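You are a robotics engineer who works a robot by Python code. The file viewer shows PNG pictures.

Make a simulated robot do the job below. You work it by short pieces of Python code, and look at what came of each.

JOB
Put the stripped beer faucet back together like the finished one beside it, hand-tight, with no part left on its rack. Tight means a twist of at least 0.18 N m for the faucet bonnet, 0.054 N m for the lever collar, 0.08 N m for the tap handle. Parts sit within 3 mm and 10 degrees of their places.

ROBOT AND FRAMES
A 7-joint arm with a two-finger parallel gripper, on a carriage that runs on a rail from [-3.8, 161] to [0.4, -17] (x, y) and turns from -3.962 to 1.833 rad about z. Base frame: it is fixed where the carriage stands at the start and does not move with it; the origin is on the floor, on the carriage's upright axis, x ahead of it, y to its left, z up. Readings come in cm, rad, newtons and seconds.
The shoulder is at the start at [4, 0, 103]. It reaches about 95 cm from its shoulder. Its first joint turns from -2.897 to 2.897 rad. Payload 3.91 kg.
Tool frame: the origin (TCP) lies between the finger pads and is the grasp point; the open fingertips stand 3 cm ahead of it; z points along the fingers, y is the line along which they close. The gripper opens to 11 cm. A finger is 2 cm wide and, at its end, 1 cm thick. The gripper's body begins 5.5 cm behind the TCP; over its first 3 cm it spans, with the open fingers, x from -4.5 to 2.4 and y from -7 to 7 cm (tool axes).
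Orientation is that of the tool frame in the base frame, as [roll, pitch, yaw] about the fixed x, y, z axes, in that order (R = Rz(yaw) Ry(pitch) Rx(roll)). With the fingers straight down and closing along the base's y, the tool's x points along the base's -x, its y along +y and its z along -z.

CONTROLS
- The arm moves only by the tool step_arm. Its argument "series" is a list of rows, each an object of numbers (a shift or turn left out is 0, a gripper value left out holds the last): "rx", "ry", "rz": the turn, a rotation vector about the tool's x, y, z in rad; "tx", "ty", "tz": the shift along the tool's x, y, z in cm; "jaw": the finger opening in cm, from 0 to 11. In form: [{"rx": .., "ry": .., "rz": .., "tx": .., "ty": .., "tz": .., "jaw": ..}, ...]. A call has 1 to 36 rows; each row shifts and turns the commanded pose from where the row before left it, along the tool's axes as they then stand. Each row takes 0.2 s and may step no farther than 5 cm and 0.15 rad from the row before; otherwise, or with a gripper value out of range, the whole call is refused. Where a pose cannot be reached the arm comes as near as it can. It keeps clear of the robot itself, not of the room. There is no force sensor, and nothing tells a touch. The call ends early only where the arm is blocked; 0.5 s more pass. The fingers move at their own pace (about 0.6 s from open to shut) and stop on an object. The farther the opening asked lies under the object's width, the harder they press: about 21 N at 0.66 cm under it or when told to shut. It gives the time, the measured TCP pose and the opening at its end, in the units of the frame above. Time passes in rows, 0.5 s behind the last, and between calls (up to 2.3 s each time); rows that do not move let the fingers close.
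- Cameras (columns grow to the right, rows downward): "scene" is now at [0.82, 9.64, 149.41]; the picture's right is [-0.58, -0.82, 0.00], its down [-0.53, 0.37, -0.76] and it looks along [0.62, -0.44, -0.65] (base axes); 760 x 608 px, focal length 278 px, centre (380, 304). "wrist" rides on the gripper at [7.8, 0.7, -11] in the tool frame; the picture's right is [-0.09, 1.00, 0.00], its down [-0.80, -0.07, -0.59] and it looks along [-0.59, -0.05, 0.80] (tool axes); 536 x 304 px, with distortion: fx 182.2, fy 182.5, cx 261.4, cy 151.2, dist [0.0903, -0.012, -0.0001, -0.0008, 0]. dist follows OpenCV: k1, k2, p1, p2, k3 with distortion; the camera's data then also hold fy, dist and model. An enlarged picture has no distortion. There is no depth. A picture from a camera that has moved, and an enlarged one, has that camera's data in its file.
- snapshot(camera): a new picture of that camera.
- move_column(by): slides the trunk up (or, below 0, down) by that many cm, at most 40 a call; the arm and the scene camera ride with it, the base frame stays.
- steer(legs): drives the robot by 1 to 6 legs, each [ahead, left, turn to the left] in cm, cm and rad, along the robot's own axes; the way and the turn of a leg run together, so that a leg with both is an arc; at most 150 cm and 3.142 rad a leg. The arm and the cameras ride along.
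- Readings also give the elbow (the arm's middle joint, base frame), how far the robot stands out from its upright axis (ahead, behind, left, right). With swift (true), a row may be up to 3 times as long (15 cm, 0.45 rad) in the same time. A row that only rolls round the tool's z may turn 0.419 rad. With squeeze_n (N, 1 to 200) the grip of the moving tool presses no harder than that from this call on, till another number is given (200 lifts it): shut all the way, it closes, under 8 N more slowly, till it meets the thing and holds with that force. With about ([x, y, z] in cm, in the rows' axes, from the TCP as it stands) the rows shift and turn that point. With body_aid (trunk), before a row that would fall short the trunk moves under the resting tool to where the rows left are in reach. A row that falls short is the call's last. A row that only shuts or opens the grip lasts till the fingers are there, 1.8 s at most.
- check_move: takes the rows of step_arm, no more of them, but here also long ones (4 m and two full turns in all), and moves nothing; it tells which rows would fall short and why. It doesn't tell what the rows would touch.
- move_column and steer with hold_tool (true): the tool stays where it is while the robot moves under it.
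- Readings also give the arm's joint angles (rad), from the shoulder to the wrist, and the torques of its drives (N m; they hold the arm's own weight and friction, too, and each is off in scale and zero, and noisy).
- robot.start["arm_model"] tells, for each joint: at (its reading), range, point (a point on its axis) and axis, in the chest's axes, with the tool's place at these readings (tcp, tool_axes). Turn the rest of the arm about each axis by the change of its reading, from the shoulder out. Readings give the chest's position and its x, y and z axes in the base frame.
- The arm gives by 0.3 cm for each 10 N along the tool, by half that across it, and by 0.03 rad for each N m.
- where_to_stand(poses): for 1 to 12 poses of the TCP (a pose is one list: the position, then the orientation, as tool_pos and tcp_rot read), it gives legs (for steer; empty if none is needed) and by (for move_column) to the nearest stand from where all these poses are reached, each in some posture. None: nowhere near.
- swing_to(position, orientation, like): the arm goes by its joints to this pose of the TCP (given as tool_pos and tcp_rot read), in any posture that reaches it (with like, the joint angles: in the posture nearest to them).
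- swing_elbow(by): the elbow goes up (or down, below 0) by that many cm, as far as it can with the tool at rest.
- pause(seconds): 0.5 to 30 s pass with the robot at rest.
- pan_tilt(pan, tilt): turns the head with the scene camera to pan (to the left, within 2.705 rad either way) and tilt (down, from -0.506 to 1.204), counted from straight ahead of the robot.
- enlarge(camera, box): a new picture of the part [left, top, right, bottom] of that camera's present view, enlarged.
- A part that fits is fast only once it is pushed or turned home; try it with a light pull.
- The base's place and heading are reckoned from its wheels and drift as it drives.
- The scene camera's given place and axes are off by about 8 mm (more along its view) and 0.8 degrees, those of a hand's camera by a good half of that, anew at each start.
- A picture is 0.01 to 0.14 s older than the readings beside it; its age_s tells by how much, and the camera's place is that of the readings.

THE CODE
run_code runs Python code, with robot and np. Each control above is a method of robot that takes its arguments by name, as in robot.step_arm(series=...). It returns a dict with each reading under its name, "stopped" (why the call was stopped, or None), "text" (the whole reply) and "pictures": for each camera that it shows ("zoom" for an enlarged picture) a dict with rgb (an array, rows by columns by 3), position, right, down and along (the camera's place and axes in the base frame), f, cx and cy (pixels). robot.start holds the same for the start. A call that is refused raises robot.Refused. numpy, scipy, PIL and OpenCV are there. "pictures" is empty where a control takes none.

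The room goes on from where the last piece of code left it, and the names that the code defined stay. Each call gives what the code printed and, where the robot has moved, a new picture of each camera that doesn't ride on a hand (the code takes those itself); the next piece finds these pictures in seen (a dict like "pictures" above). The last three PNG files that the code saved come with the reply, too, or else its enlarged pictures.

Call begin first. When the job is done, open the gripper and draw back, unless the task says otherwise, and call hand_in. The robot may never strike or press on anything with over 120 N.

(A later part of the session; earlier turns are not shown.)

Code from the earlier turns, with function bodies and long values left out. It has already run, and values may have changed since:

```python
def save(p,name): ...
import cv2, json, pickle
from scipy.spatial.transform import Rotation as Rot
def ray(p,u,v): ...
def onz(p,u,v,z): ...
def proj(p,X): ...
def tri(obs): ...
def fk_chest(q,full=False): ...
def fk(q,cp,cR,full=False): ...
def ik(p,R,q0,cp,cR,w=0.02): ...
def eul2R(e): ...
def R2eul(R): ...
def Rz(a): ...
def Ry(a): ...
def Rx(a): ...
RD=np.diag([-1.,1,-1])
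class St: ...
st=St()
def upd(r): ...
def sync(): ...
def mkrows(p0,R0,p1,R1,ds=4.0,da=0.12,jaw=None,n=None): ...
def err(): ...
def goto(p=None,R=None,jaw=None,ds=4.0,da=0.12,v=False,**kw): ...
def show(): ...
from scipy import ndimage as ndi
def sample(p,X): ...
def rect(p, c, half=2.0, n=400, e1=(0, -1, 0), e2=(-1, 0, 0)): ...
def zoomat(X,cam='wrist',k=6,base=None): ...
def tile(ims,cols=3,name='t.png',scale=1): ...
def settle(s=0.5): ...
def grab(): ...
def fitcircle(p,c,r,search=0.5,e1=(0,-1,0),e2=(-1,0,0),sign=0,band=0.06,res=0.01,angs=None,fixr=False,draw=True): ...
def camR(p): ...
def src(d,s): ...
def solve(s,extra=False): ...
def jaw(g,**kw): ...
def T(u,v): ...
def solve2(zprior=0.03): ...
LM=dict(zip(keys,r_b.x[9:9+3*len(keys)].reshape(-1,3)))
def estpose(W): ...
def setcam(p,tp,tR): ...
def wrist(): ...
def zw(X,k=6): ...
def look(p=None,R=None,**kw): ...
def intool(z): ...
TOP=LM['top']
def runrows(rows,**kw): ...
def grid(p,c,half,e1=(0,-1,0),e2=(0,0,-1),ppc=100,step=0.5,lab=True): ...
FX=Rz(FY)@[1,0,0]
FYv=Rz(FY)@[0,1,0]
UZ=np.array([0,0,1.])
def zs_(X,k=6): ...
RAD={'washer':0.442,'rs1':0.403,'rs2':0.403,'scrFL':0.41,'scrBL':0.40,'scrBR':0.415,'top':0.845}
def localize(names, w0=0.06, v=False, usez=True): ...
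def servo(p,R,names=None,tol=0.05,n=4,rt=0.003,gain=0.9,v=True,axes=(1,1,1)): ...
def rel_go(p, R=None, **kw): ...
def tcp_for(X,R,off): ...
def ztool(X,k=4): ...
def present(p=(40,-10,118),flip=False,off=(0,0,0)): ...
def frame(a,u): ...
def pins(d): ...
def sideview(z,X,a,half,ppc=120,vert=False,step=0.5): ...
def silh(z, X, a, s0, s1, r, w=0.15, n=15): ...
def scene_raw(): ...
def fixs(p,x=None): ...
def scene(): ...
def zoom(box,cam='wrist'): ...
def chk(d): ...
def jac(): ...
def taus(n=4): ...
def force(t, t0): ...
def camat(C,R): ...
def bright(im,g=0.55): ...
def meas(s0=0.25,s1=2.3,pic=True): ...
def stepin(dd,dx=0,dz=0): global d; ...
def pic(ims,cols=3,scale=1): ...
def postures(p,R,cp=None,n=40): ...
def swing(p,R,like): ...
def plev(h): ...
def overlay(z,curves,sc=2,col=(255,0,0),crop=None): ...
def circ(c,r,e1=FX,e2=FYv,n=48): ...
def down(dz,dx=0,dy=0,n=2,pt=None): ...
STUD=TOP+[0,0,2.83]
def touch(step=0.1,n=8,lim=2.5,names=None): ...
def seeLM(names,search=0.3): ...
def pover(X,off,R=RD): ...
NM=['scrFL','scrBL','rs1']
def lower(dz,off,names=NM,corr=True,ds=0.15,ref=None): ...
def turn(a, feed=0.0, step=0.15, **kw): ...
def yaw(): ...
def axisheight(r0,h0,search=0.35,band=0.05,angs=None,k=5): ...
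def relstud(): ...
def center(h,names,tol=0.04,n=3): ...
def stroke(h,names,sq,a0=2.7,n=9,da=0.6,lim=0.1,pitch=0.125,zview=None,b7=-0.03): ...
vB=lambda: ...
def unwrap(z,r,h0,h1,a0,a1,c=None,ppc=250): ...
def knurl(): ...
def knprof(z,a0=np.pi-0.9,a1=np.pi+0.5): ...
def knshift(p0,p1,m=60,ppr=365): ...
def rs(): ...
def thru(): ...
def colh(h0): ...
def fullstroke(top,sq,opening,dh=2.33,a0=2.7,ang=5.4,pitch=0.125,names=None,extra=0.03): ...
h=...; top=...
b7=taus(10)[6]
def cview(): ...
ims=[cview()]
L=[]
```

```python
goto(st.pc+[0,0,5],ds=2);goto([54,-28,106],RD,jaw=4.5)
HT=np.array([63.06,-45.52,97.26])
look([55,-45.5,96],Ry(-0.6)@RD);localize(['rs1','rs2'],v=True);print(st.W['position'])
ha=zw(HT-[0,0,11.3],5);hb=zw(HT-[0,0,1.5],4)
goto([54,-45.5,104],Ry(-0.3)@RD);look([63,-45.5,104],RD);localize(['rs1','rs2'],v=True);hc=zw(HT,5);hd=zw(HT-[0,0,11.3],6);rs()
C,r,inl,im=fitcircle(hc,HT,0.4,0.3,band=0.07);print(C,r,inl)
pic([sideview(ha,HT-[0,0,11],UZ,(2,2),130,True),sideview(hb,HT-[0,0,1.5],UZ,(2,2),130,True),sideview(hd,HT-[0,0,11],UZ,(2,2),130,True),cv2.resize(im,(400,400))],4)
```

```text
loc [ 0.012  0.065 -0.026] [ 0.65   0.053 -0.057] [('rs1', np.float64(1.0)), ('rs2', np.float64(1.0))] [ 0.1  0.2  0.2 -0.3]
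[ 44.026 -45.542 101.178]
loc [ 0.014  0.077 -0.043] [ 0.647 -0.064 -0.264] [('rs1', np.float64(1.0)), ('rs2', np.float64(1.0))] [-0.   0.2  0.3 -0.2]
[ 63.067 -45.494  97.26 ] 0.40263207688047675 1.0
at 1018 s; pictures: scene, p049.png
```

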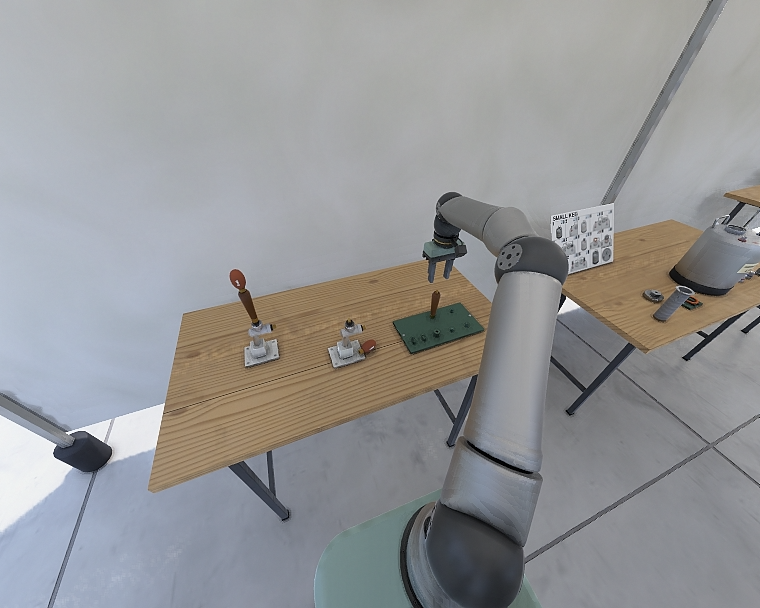

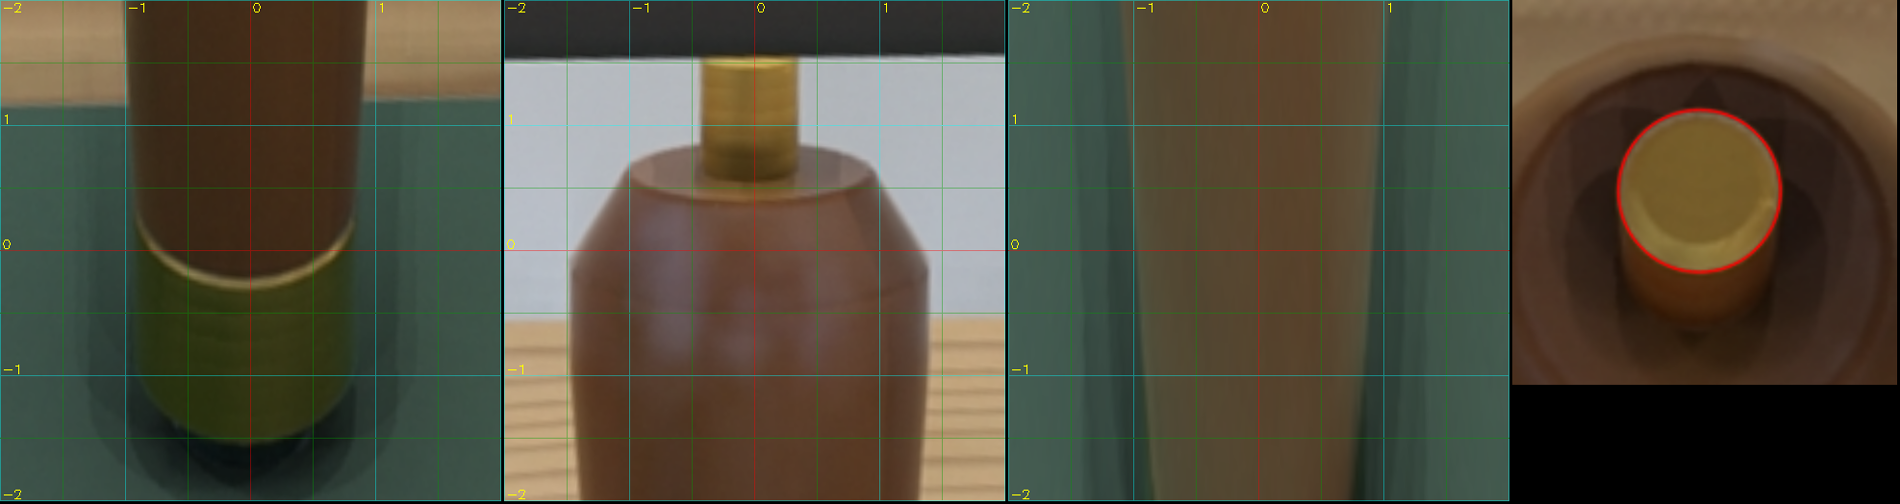

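```python
HT=np.array([63.065,-45.49,97.26]);LM['hst']=HT.copy();RAD['hst']=0.402
pg=np.r_[HT[:2],96.3]
rel_go(pg+[0,0,4.5],RD,ds=1.2);servo(pg+[0,0,4.5],RD,['rs1','rs2','hst'],tol=0.08,n=1,rt=0.01)
rel_go(pg,RD,ds=1,jaw=4.0);servo(pg,RD,['rs1','rs2','hst'],tol=0.04,n=4,rt=0.003);t0=taus(3);rs()
def hview():
    a=intool(ztool([0.5,0,9.5],6));b=intool(ztool([0,0,-0.3],5));return a,b
H0=hview()
print(jaw(0,squeeze_n=200));look();localize(['rs1','rs2','hst']);pH,RH=st.pe.copy(),st.Re.copy();print(pH,force(taus(2),t0))
for dz in [0.3,0.4,0.6,0.7,1.0]:
    goto(st.pc+[0,0,dz],ds=0.2);f=force(taus(2),t0);print(st.p,f)
    if f[2]>6:break
wrist();H1=hview()
pic([H0[0],H1[0],H0[1],H1[1]],2,1.6)
```

```text
servo 1 at [ 63.081 -45.491 100.772] err [ 0.016 -0.001 -0.028] [-2.404  2.895 -0.423]
servo 0 at [ 63.044 -45.501  96.272] err [-0.021 -0.011 -0.028] [-2.903  2.966 -0.581]
2.8
[ 63.047 -45.481  96.276] [0.076 0.201 0.066]
[ 63.07 -45.5   96.65] [ 0.011 -0.093  0.496]
[ 63.25 -45.55  96.85] [ 0.986 -0.138  0.6  ]
[ 63.29 -45.66  97.48] [ 0.025 -0.026  0.624]
[ 63.33 -45.66  98.22] [ 0.047 -0.035  0.921]
[ 63.23 -45.48  99.25] [ 0.334 -0.04   0.3  ]
at 1036 s; pictures: scene, p050.png
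```

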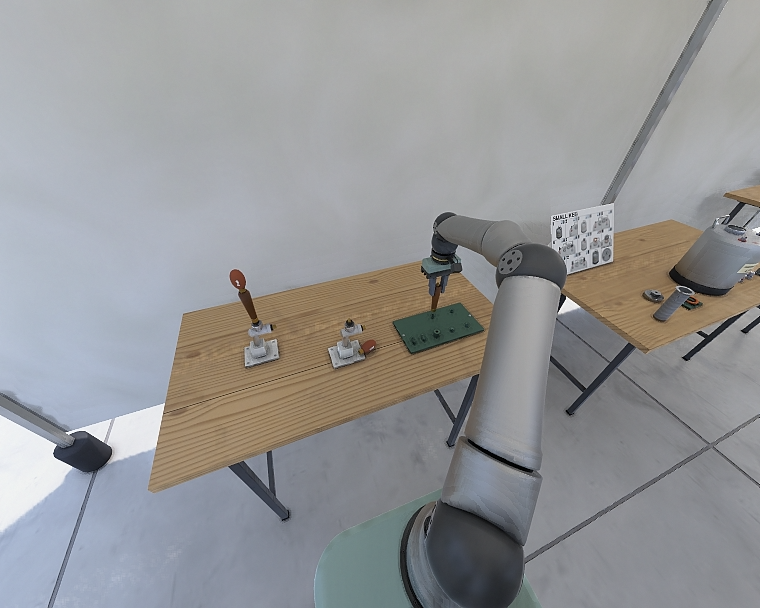

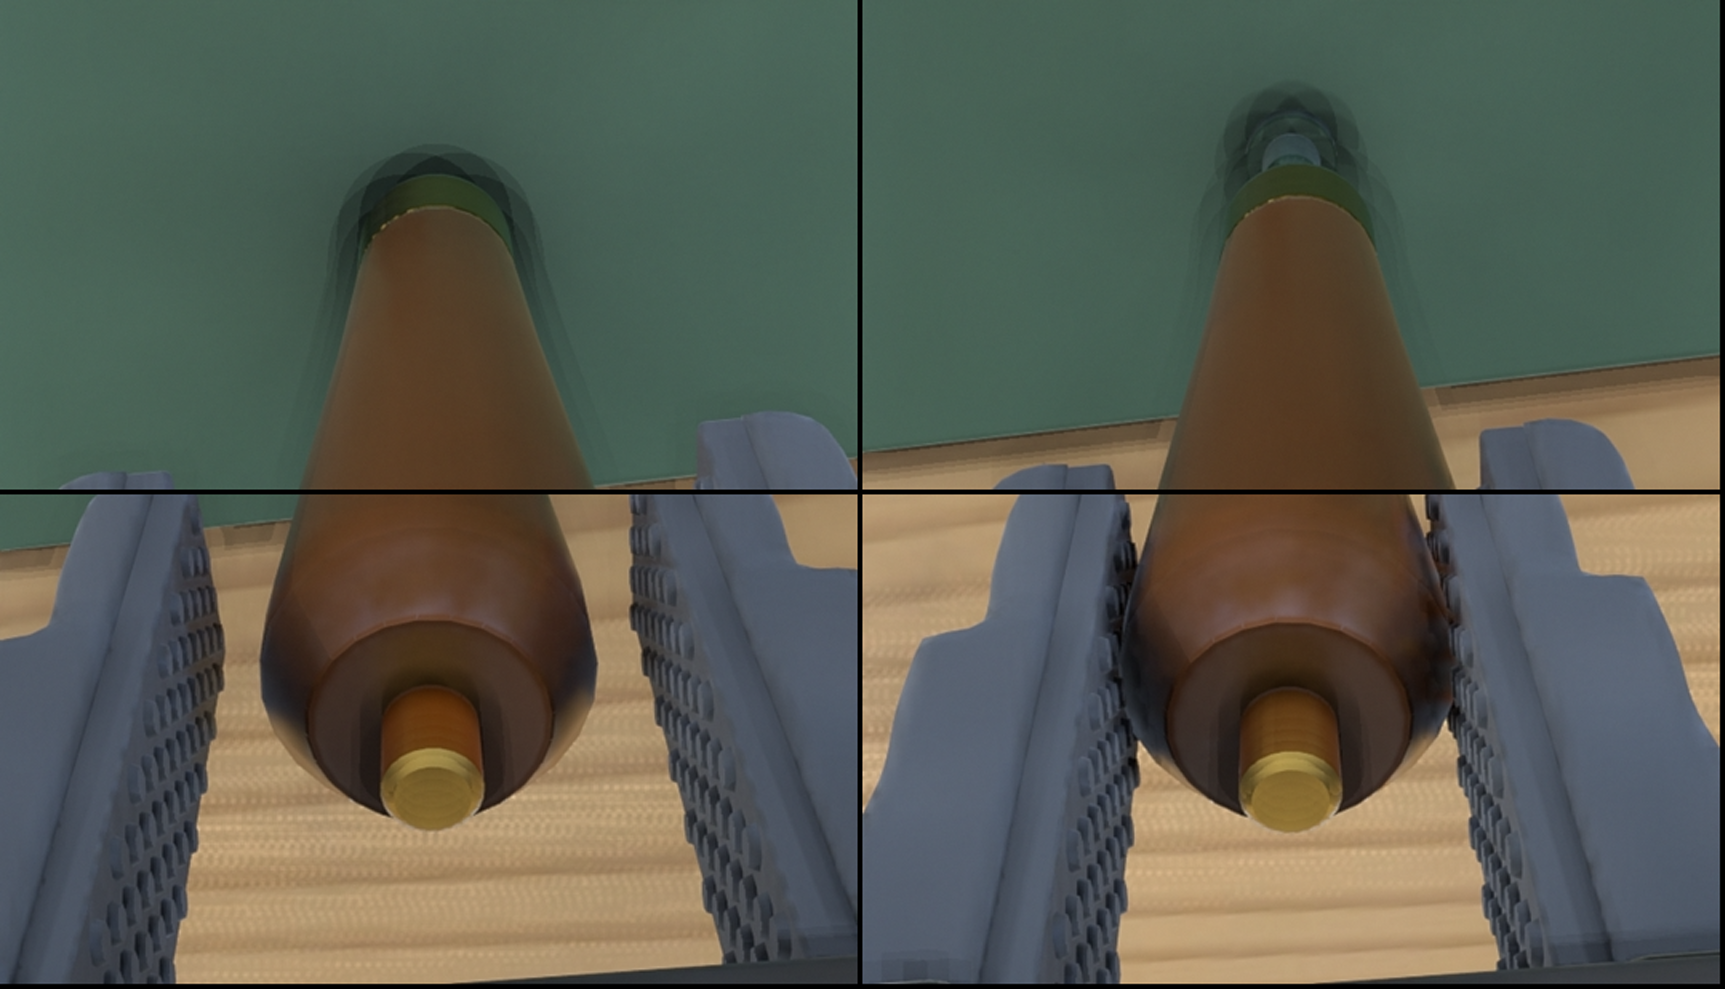

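```python
ARC=np.linspace(-np.pi/2-1.1,-np.pi/2+1.1,60)
def ferr(z,zp=9.56):
    C,r,inl,im=fitcircle(z,[0,0,zp],0.88,0.25,e1=(0,1,0),e2=(-1,0,0),band=0.05,angs=ARC,fixr=True);return C,inl,im
f0=ferr(H0[0]);f1=ferr(H1[0]);print(f0[:2],f1[:2],RH.T@(np.r_[HT[:2],86.72]-pH))
goto([60,-40,107],ds=2);goto([56,-28,114],ds=2.5);
offHn=np.array([0,0,10.82]);goto(pover(STUD+[0,0,2.5],offHn),RD,ds=2.5);look();localize(NM,v=True)
H2=hview();f2=ferr(H2[0]);print(f2[:2])
C,r,inl,im=fitcircle(H2[1],[0,0,-0.98],0.402,0.3,e1=(0,1,0),e2=(-1,0,0),band=0.07);print('top',C,r,inl)
C,r,inl,im=fitcircle(H0[1],[0,0,-0.98],0.402,0.3,e1=(0,1,0),e2=(-1,0,0),band=0.07);print('top0',C,r,inl,RH.T@(HT-pH))
scene();pic([bright(f0[2]),bright(f1[2]),bright(f2[2]),zw(STUD,5),zs_(STUD+[0,0,2])['rgb'][100:500,180:580]],3,1.5)
```

```text
(array([-0.014,  0.039,  9.56 ]), np.float64(0.9833333333333333)) (array([0.094, 0.051, 9.56 ]), np.float64(1.0)) [-0.046  0.031  9.556]
loc [-0.034 -0.075  0.009] [-0.367  0.171 -0.817] [('scrFL', np.float64(0.9)), ('scrBL', np.float64(0.85)), ('rs1', np.float64(1.0))] [-0.5 -0.8  0.2  1.3  0.1 -0.5]
(array([0.084, 0.054, 9.56 ]), np.float64(0.85))
top [-0.043 -0.022 -0.98 ] 0.38883677709111686 0.6583333333333333
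top0 [-0.024  0.016 -0.98 ] 0.39573567021366196 0.7916666666666666 [-0.015 -0.013 -0.984]
at 1041 s; pictures: scene, p051.png
```

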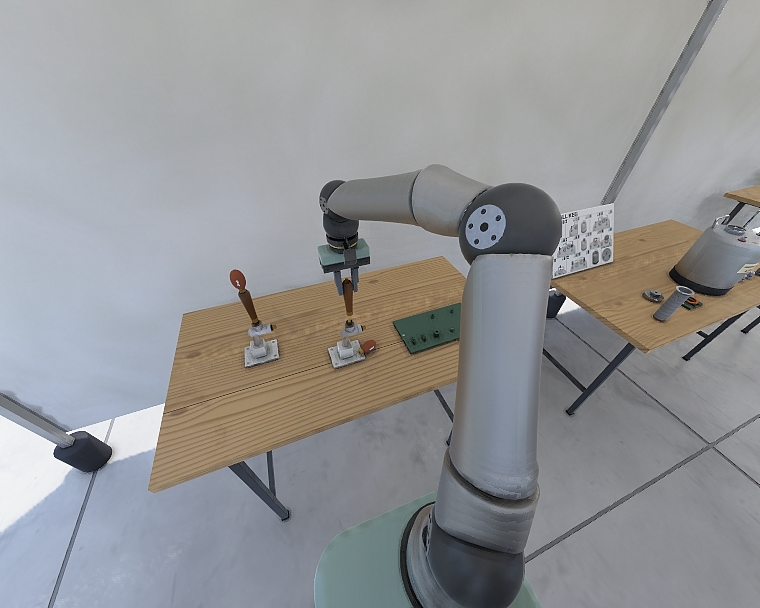

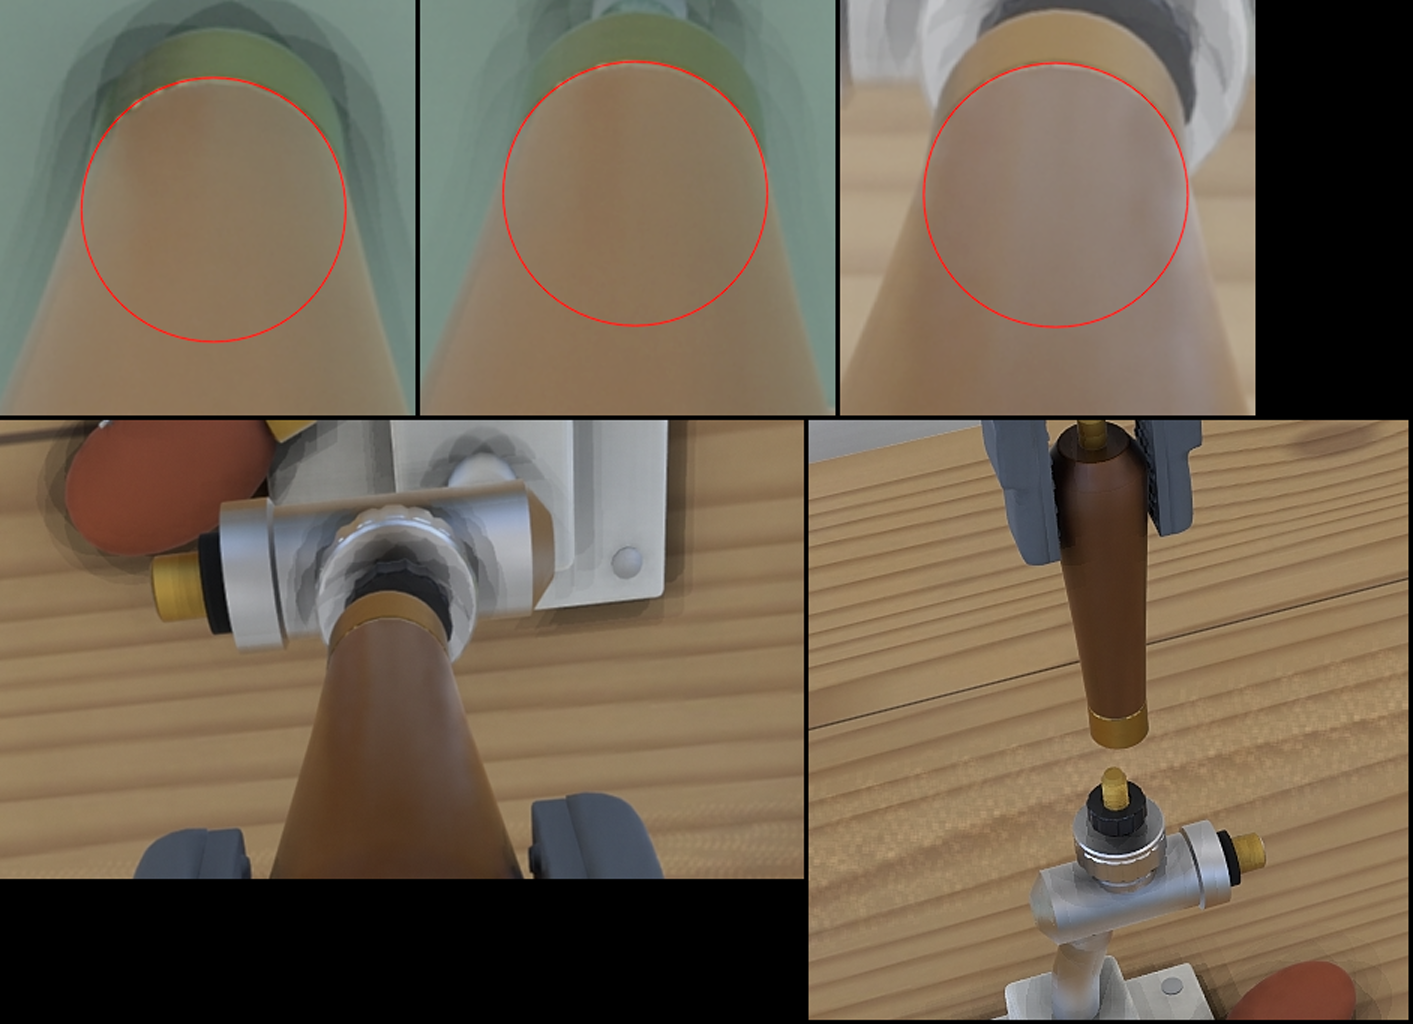

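```python
offHn=np.array([0.066,0.056,10.82]);aH=np.array([0.0085,0.008,1]);aH/=np.linalg.norm(aH)
def servo_pt(X,off,names,axis=None,tol=0.03,n=6,gain=0.8):
    for i in range(n+1):
        look();localize(names);e=np.array(X)-(st.pe+st.Re@off)
        ez=np.zeros(3) if axis is None else np.cross(st.Re@axis,[0,0,-1.])
        if (np.abs(e[:2]).max()<tol and abs(e[2])<0.1 and np.abs(ez).max()<0.007) or i==n:break
        dR=Rot.from_rotvec(0.8*ez*(np.abs(ez).max()>0.006)).as_matrix()
        g=gain if np.abs(e).max()<0.25 else 1.0
        goto(st.pc+g*e-(dR@st.Re@off-st.Re@off),dR@st.Rc,ds=0.6)
    print('pt servo',i,-e,ez*1000);rs()
servo_pt(STUD+[0,0,0.25],offHn,NM,aH);t0=taus(3)
for dz in [0.15]+[0.12]*12:
    f=lower(dz,offHn,corr=True)
    if f[2]<-2.5:break
scene();pic([zw(STUD,5),zs_(STUD+[0,0,0])['rgb'][150:456,180:580]],2,1.7)
```

```text
pt servo 3 [ 0.029  0.007 -0.008] [0.09  2.373 0.   ]
[ 0.032 -0.004  2.894] [-0.039 -0.035  0.402]
[ 0.037 -0.013  2.756] [-0.13   0.052  0.192]
[-0.061  0.018  2.644] [-0.104  0.202  0.349]
[-0.005 -0.022  2.482] [-2.221 -0.882  1.259]
[-0.003 -0.013  2.473] [-2.634  0.311 -2.359]
[ 0.005 -0.017  2.465] [-0.466 -0.079 -4.405]
at 1055 s; pictures: scene, p052.png
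```

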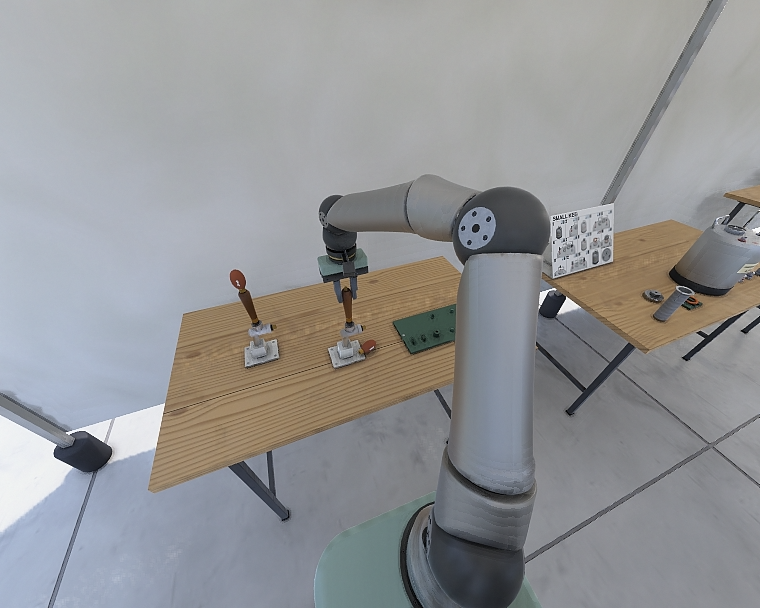

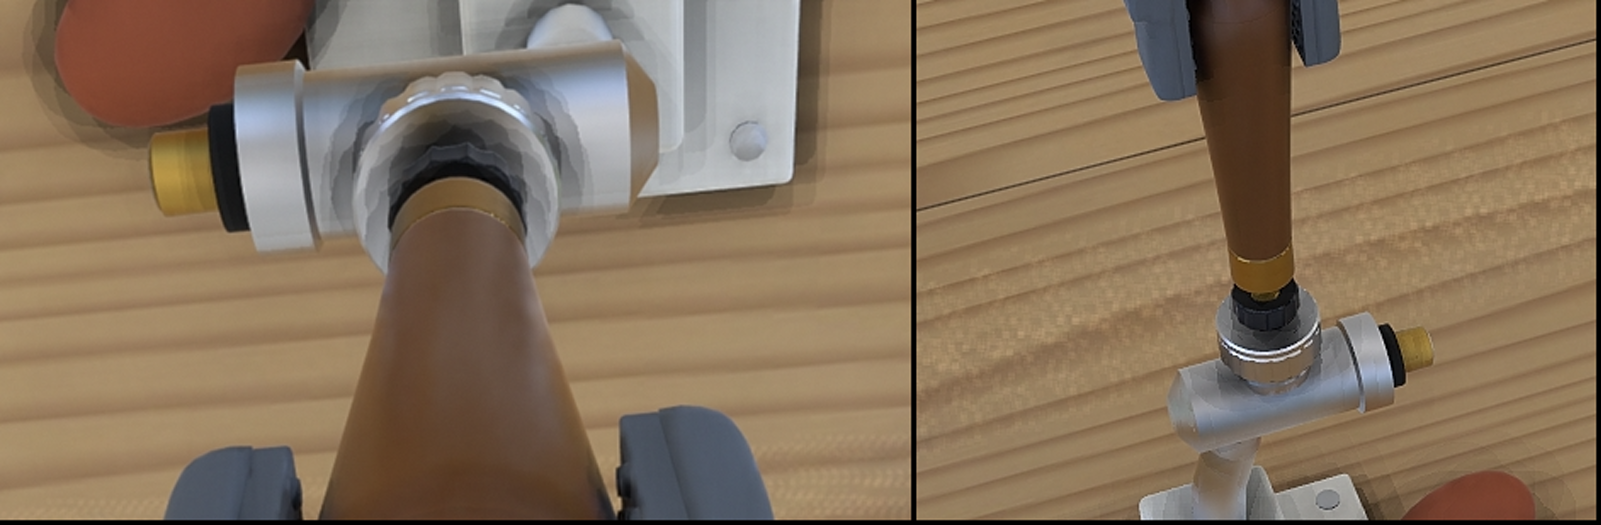

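```python
print(jaw(0,squeeze_n=12))
for i in range(3):
    turn(0.9,0.025);t7=st.tau[6];settle();wrist();localize(NM);print(round(yaw(),2),'t7',round(t7-b7,2),st.pe+st.Re@offHn-TOP,st.gap)
ta=taus(3);z0=st.pe[2]
for i in range(4):
    goto(st.pc+[0,0,0.1],ds=0.1);f=force(taus(2),ta);wrist();localize(NM);print(st.pe[2]-z0,f)
goto(st.pc+[0,0,-0.25],ds=0.1);print(force(taus(2),ta))
```

```text
2.78
-0.88 t7 0.01 [ 0.078 -0.021  2.423] 2.78
-1.78 t7 0.04 [ 0.169 -0.019  2.38 ] 2.78
-2.68 t7 0.01 [ 0.052 -0.111  2.343] 2.78
-0.0001598901456816293 [ 1.06  -0.542  2.373]
0.011548783184835543 [ 0.582 -0.223  5.407]
0.0399570740125057 [-2.819  0.92   7.358]
0.03784191362387901 [-2.525  1.145  8.262]
[-2.472  1.36   3.559]
at 1071 s; pictures: scene, 3277_zoom.png, 3278_zoom.png, 3279_zoom.png
```

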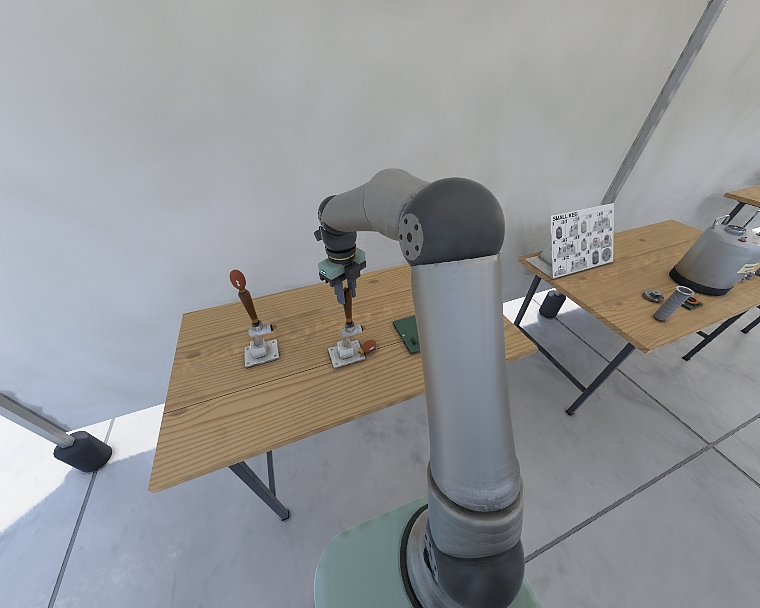

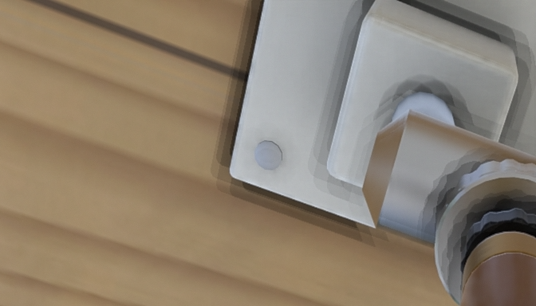

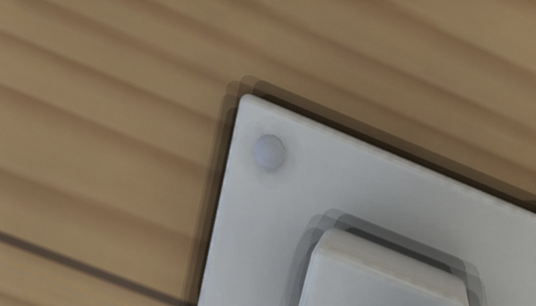

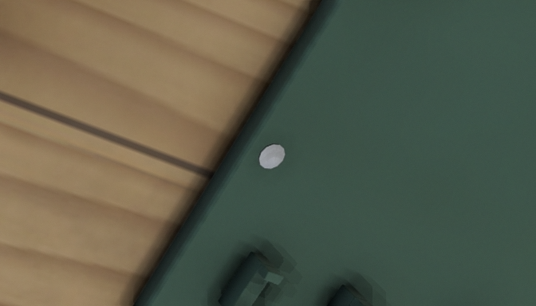

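```python
jaw(3.2,squeeze_n=8);settle();jaw(4.0)
def ferh(show=False):
    scene();s=zs_(TOP+[0,0,2.5]);l=TOP-s['position'];l[2]=0;l/=np.linalg.norm(l);b=np.cross(l,UZ)
    hh=np.arange(0,5,0.01);t=np.linspace(-0.25,0.25,11)
    X=TOP+hh[:,None,None]*UZ+t[None,:,None]*b-np.sqrt(0.9**2-t**2)[None,:,None]*l
    im=sample(s,X).mean(1);g=ndi.gaussian_filter1d(im[:,0]+im[:,1]-im[:,2],3,order=1)
    m=(hh>2.6)&(hh<4.2);htop=hh[m][g[m].argmin()]
    return htop,sideview(s,TOP+[0,0,2],UZ,(1.8,2.5),110,True)
hf,im=ferh();print(hf);ims=[im];bot=2.36
NH=['scrFL','scrBL','scrBR','rs1']
for i in range(3):
    fullstroke(bot,12,4.0,dh=10.82,pitch=0.175,names=NH,extra=0.0);settle();h2,im=ferh();ims.append(im);print('ferrule top',h2,'advance',hf-h2);bot-=hf-h2;stop=hf-h2<0.05;hf=h2
    if stop:break
pic(ims,4)
```

```text
3.65
centred [-0.028  0.029 -0.022] [ 4.041 -3.284  0.   ]
gap 2.8 2.76 t7 -0.01
ferrule top 3.49 advance 0.1599999999999997
centred [0.08  0.037 0.025] [ 0.932 -3.915  0.   ]
gap 2.76 2.76 t7 0.01
ferrule top 3.38 advance 0.11000000000000032
centred [-0.007 -0.058 -0.043] [ 2.814 -0.95   0.   ]
gap 2.83 2.76 t7 0.01
ferrule top 3.25 advance 0.1299999999999999
at 1121 s; pictures: scene, p053.png
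```

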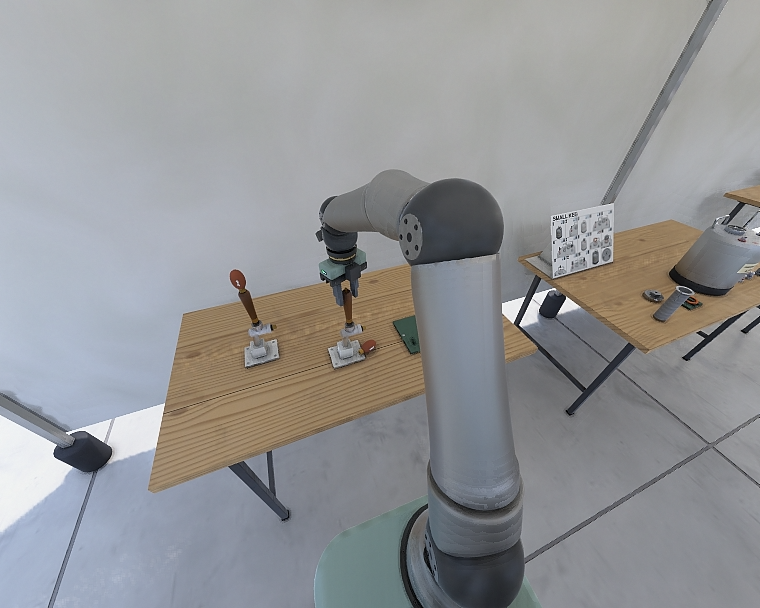

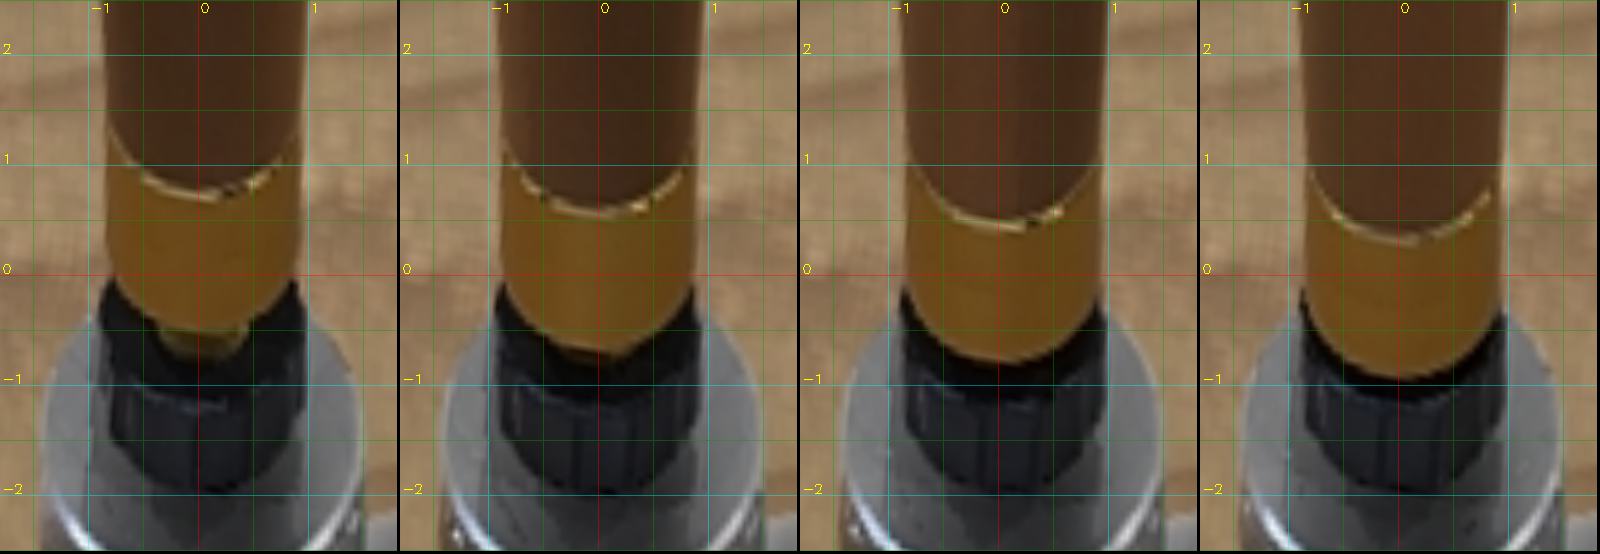

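```python
ims=[]
for i in range(4):
    fullstroke(bot,8,4.0,dh=10.82,pitch=0.13,names=NH,extra=0.0);settle();h2,im=ferh();ims.append(im);print('ferrule top',h2,'advance',hf-h2);bot-=hf-h2;stop=hf-h2<0.04;hf=h2
    if stop:break
pic(ims,4)
```

```text
centred [0.03  0.015 0.009] [-0.819  4.578  0.   ]
gap 2.83 2.82 t7 -0.06
ferrule top 3.12 advance 0.1299999999999999
centred [-0.063  0.002  0.014] [-2.177  1.24   0.   ]
gap 2.8 2.86 t7 0.06
ferrule top 3.09 advance 0.03000000000000025
at 1152 s; pictures: scene, p054.png
```

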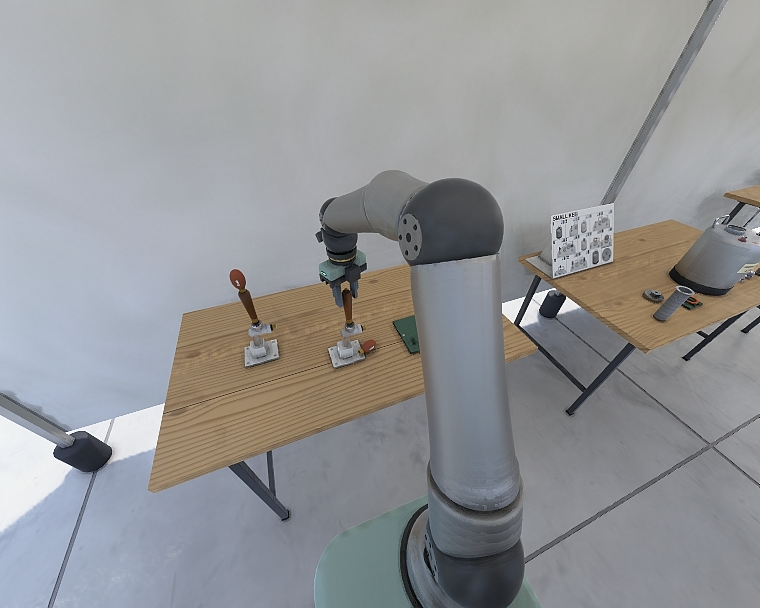

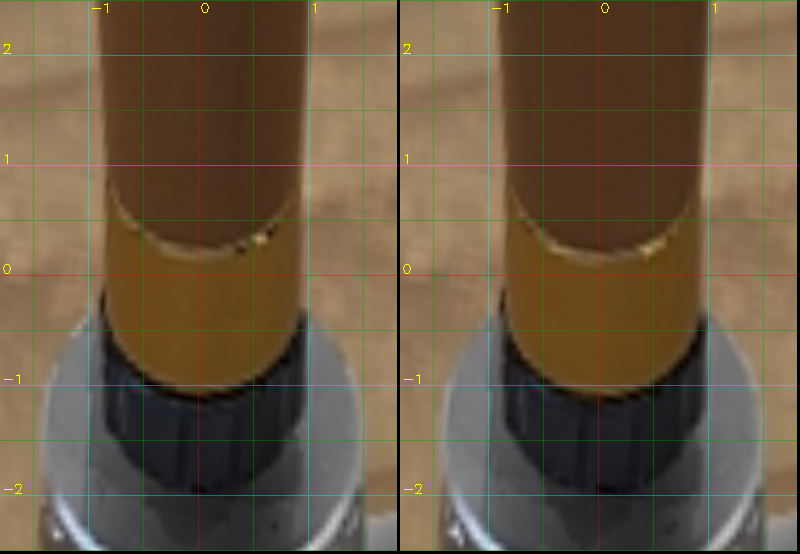

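```python
import inspect
print(st.p, st.q, st.gap, yaw())
```

```text
[ 58.13 -14.47 108.95] [ 0.155  0.456  0.274  1.578 -0.133  1.122  2.843] 4.02 -2.699592653589793
at 1152 s; pictures: none, as the robot has not moved
```

```python
turn(-(0.5-yaw()),step=0.4)
center(bot+10.82,NH,tol=0.04,n=3)
print(yaw(),st.q,st.gap)
w=wrist()
pic([w['rgb']],1,2)
T_=[]
for i in range(3):
    turn(0.06);T_.append(st.tau[6])
print(T_,b7)
turn(-0.18)
center(bot+10.82,NH,tol=0.04,n=3)
```

```text
centred [0.111 0.011 0.003] [-5.117 -2.692 -0.   ]
0.4995926535897934 [ 0.592  0.623  0.941  1.564 -0.52   1.225 -0.066] 4.02
[np.float64(-0.07), np.float64(-0.05), np.float64(-0.03)] -0.034
centred [-0.036  0.019  0.007] [-0.16  -3.616 -0.   ]
at 1163 s; pictures: scene, p055.png
```

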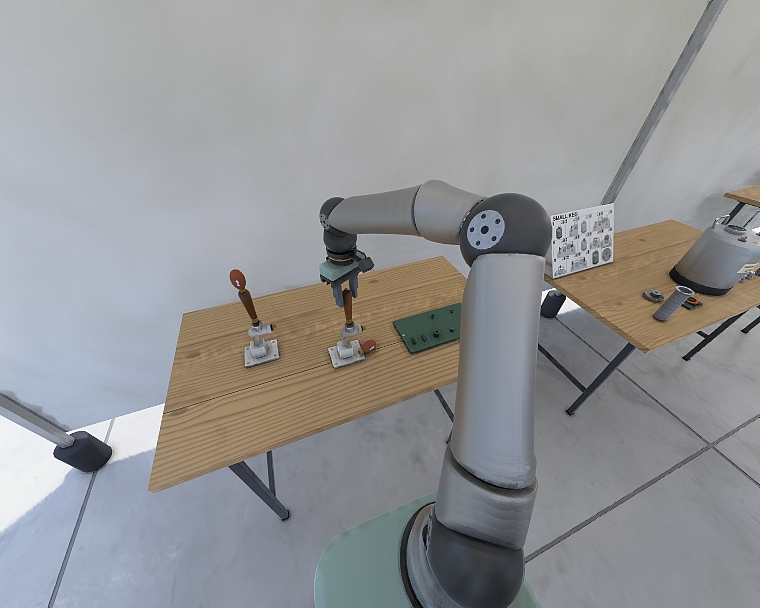

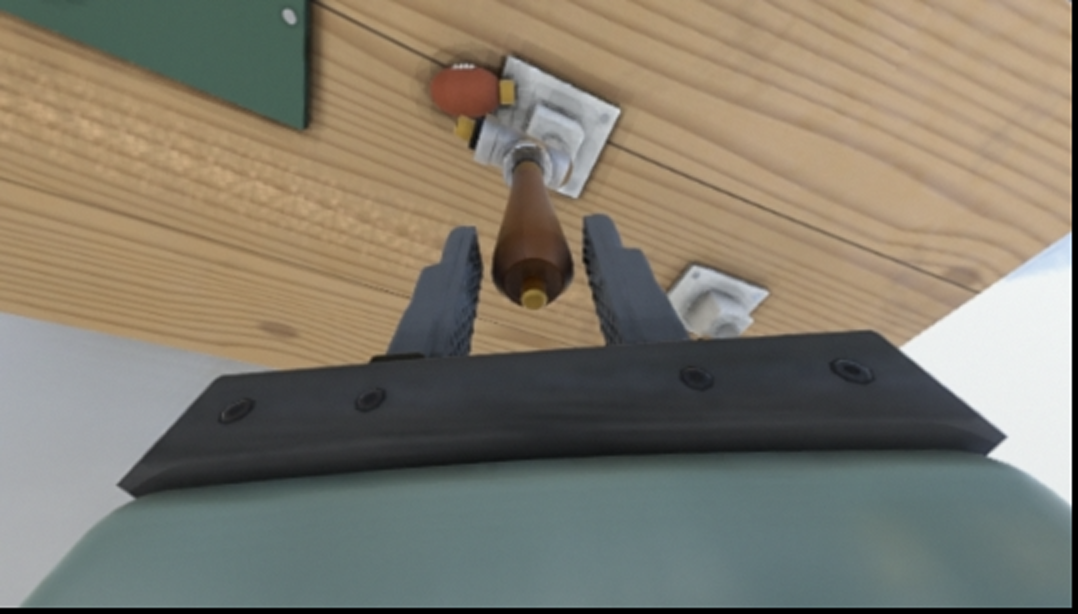

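```python
g=jaw(0,squeeze_n=15);print('gap',g)
settle();print('rest',st.tau[6])
log=[]
for i in range(20):
    turn(0.05);t=st.tau[6]-b7;log.append(t);print(i,round(yaw(),3),st.gap,round(t,3))
    if t>0.2:break
w=wrist();pic([w['rgb']],1,2)
```

```text
gap 2.82
rest -0.04
0 0.463 2.81 0.174
1 0.406 2.8 0.154
2 0.357 2.81 0.124
3 0.308 2.8 0.164
4 0.259 2.77 0.164
5 0.209 2.73 0.094
6 0.16 2.73 0.144
7 0.112 2.73 0.174
8 0.062 2.75 0.254
at 1169 s; pictures: scene, p056.png
```

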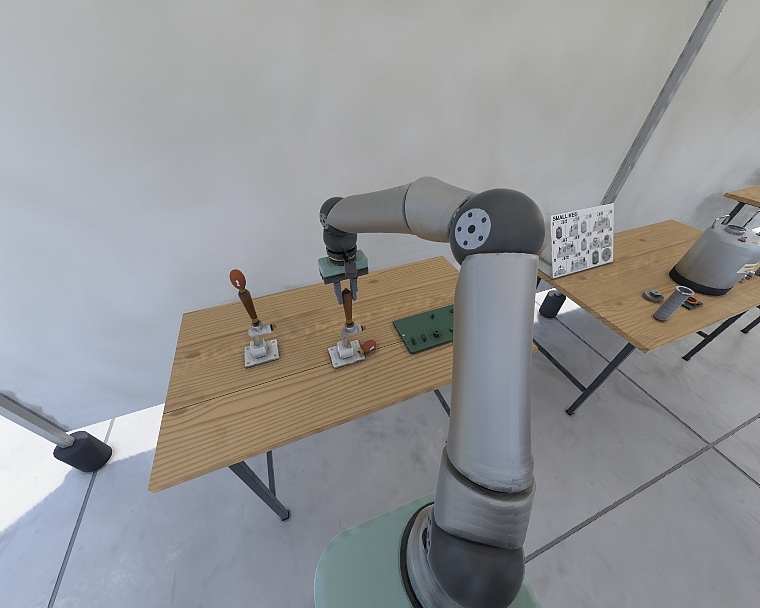

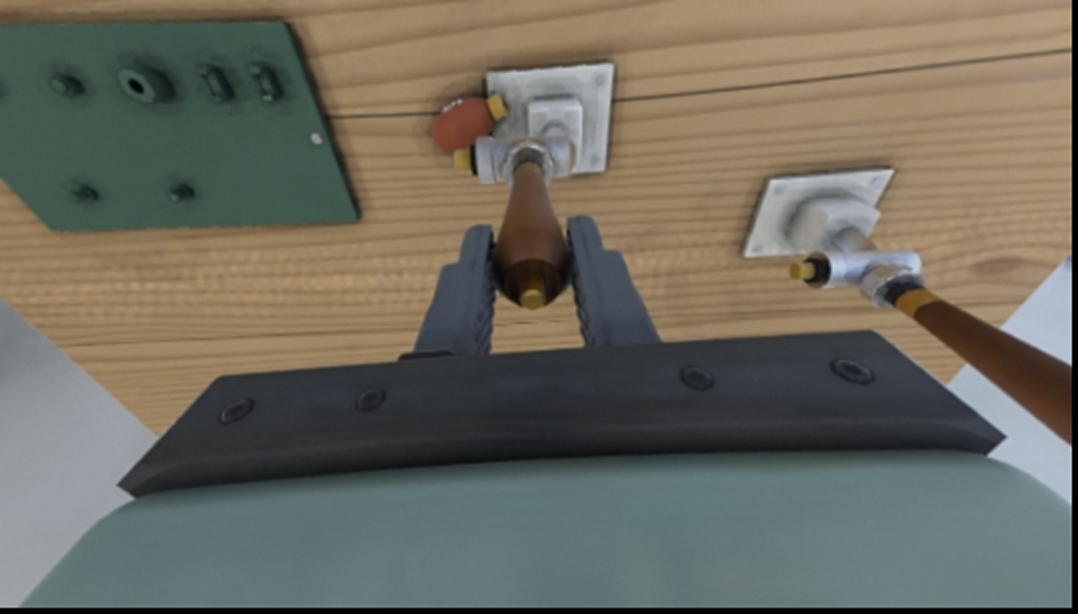

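```python
jaw(4.6)
look();localize(NH);rs()
goto(st.pc+[0,0,5.0],ds=2.0)
look();localize(NH);print(st.pe,st.q)
Fb=np.array([56.6,-20.5,85.7])
z1=zw(Fb,4)
z2=zs_(Fb,6)
pic([z1['rgb'],z2['rgb']],2,1)
```

```text
[ 58.315 -14.67  113.897] [ 0.546  0.546  0.873  1.482 -0.422  1.314  0.305]
at 1171 s; pictures: scene, p057.png
```

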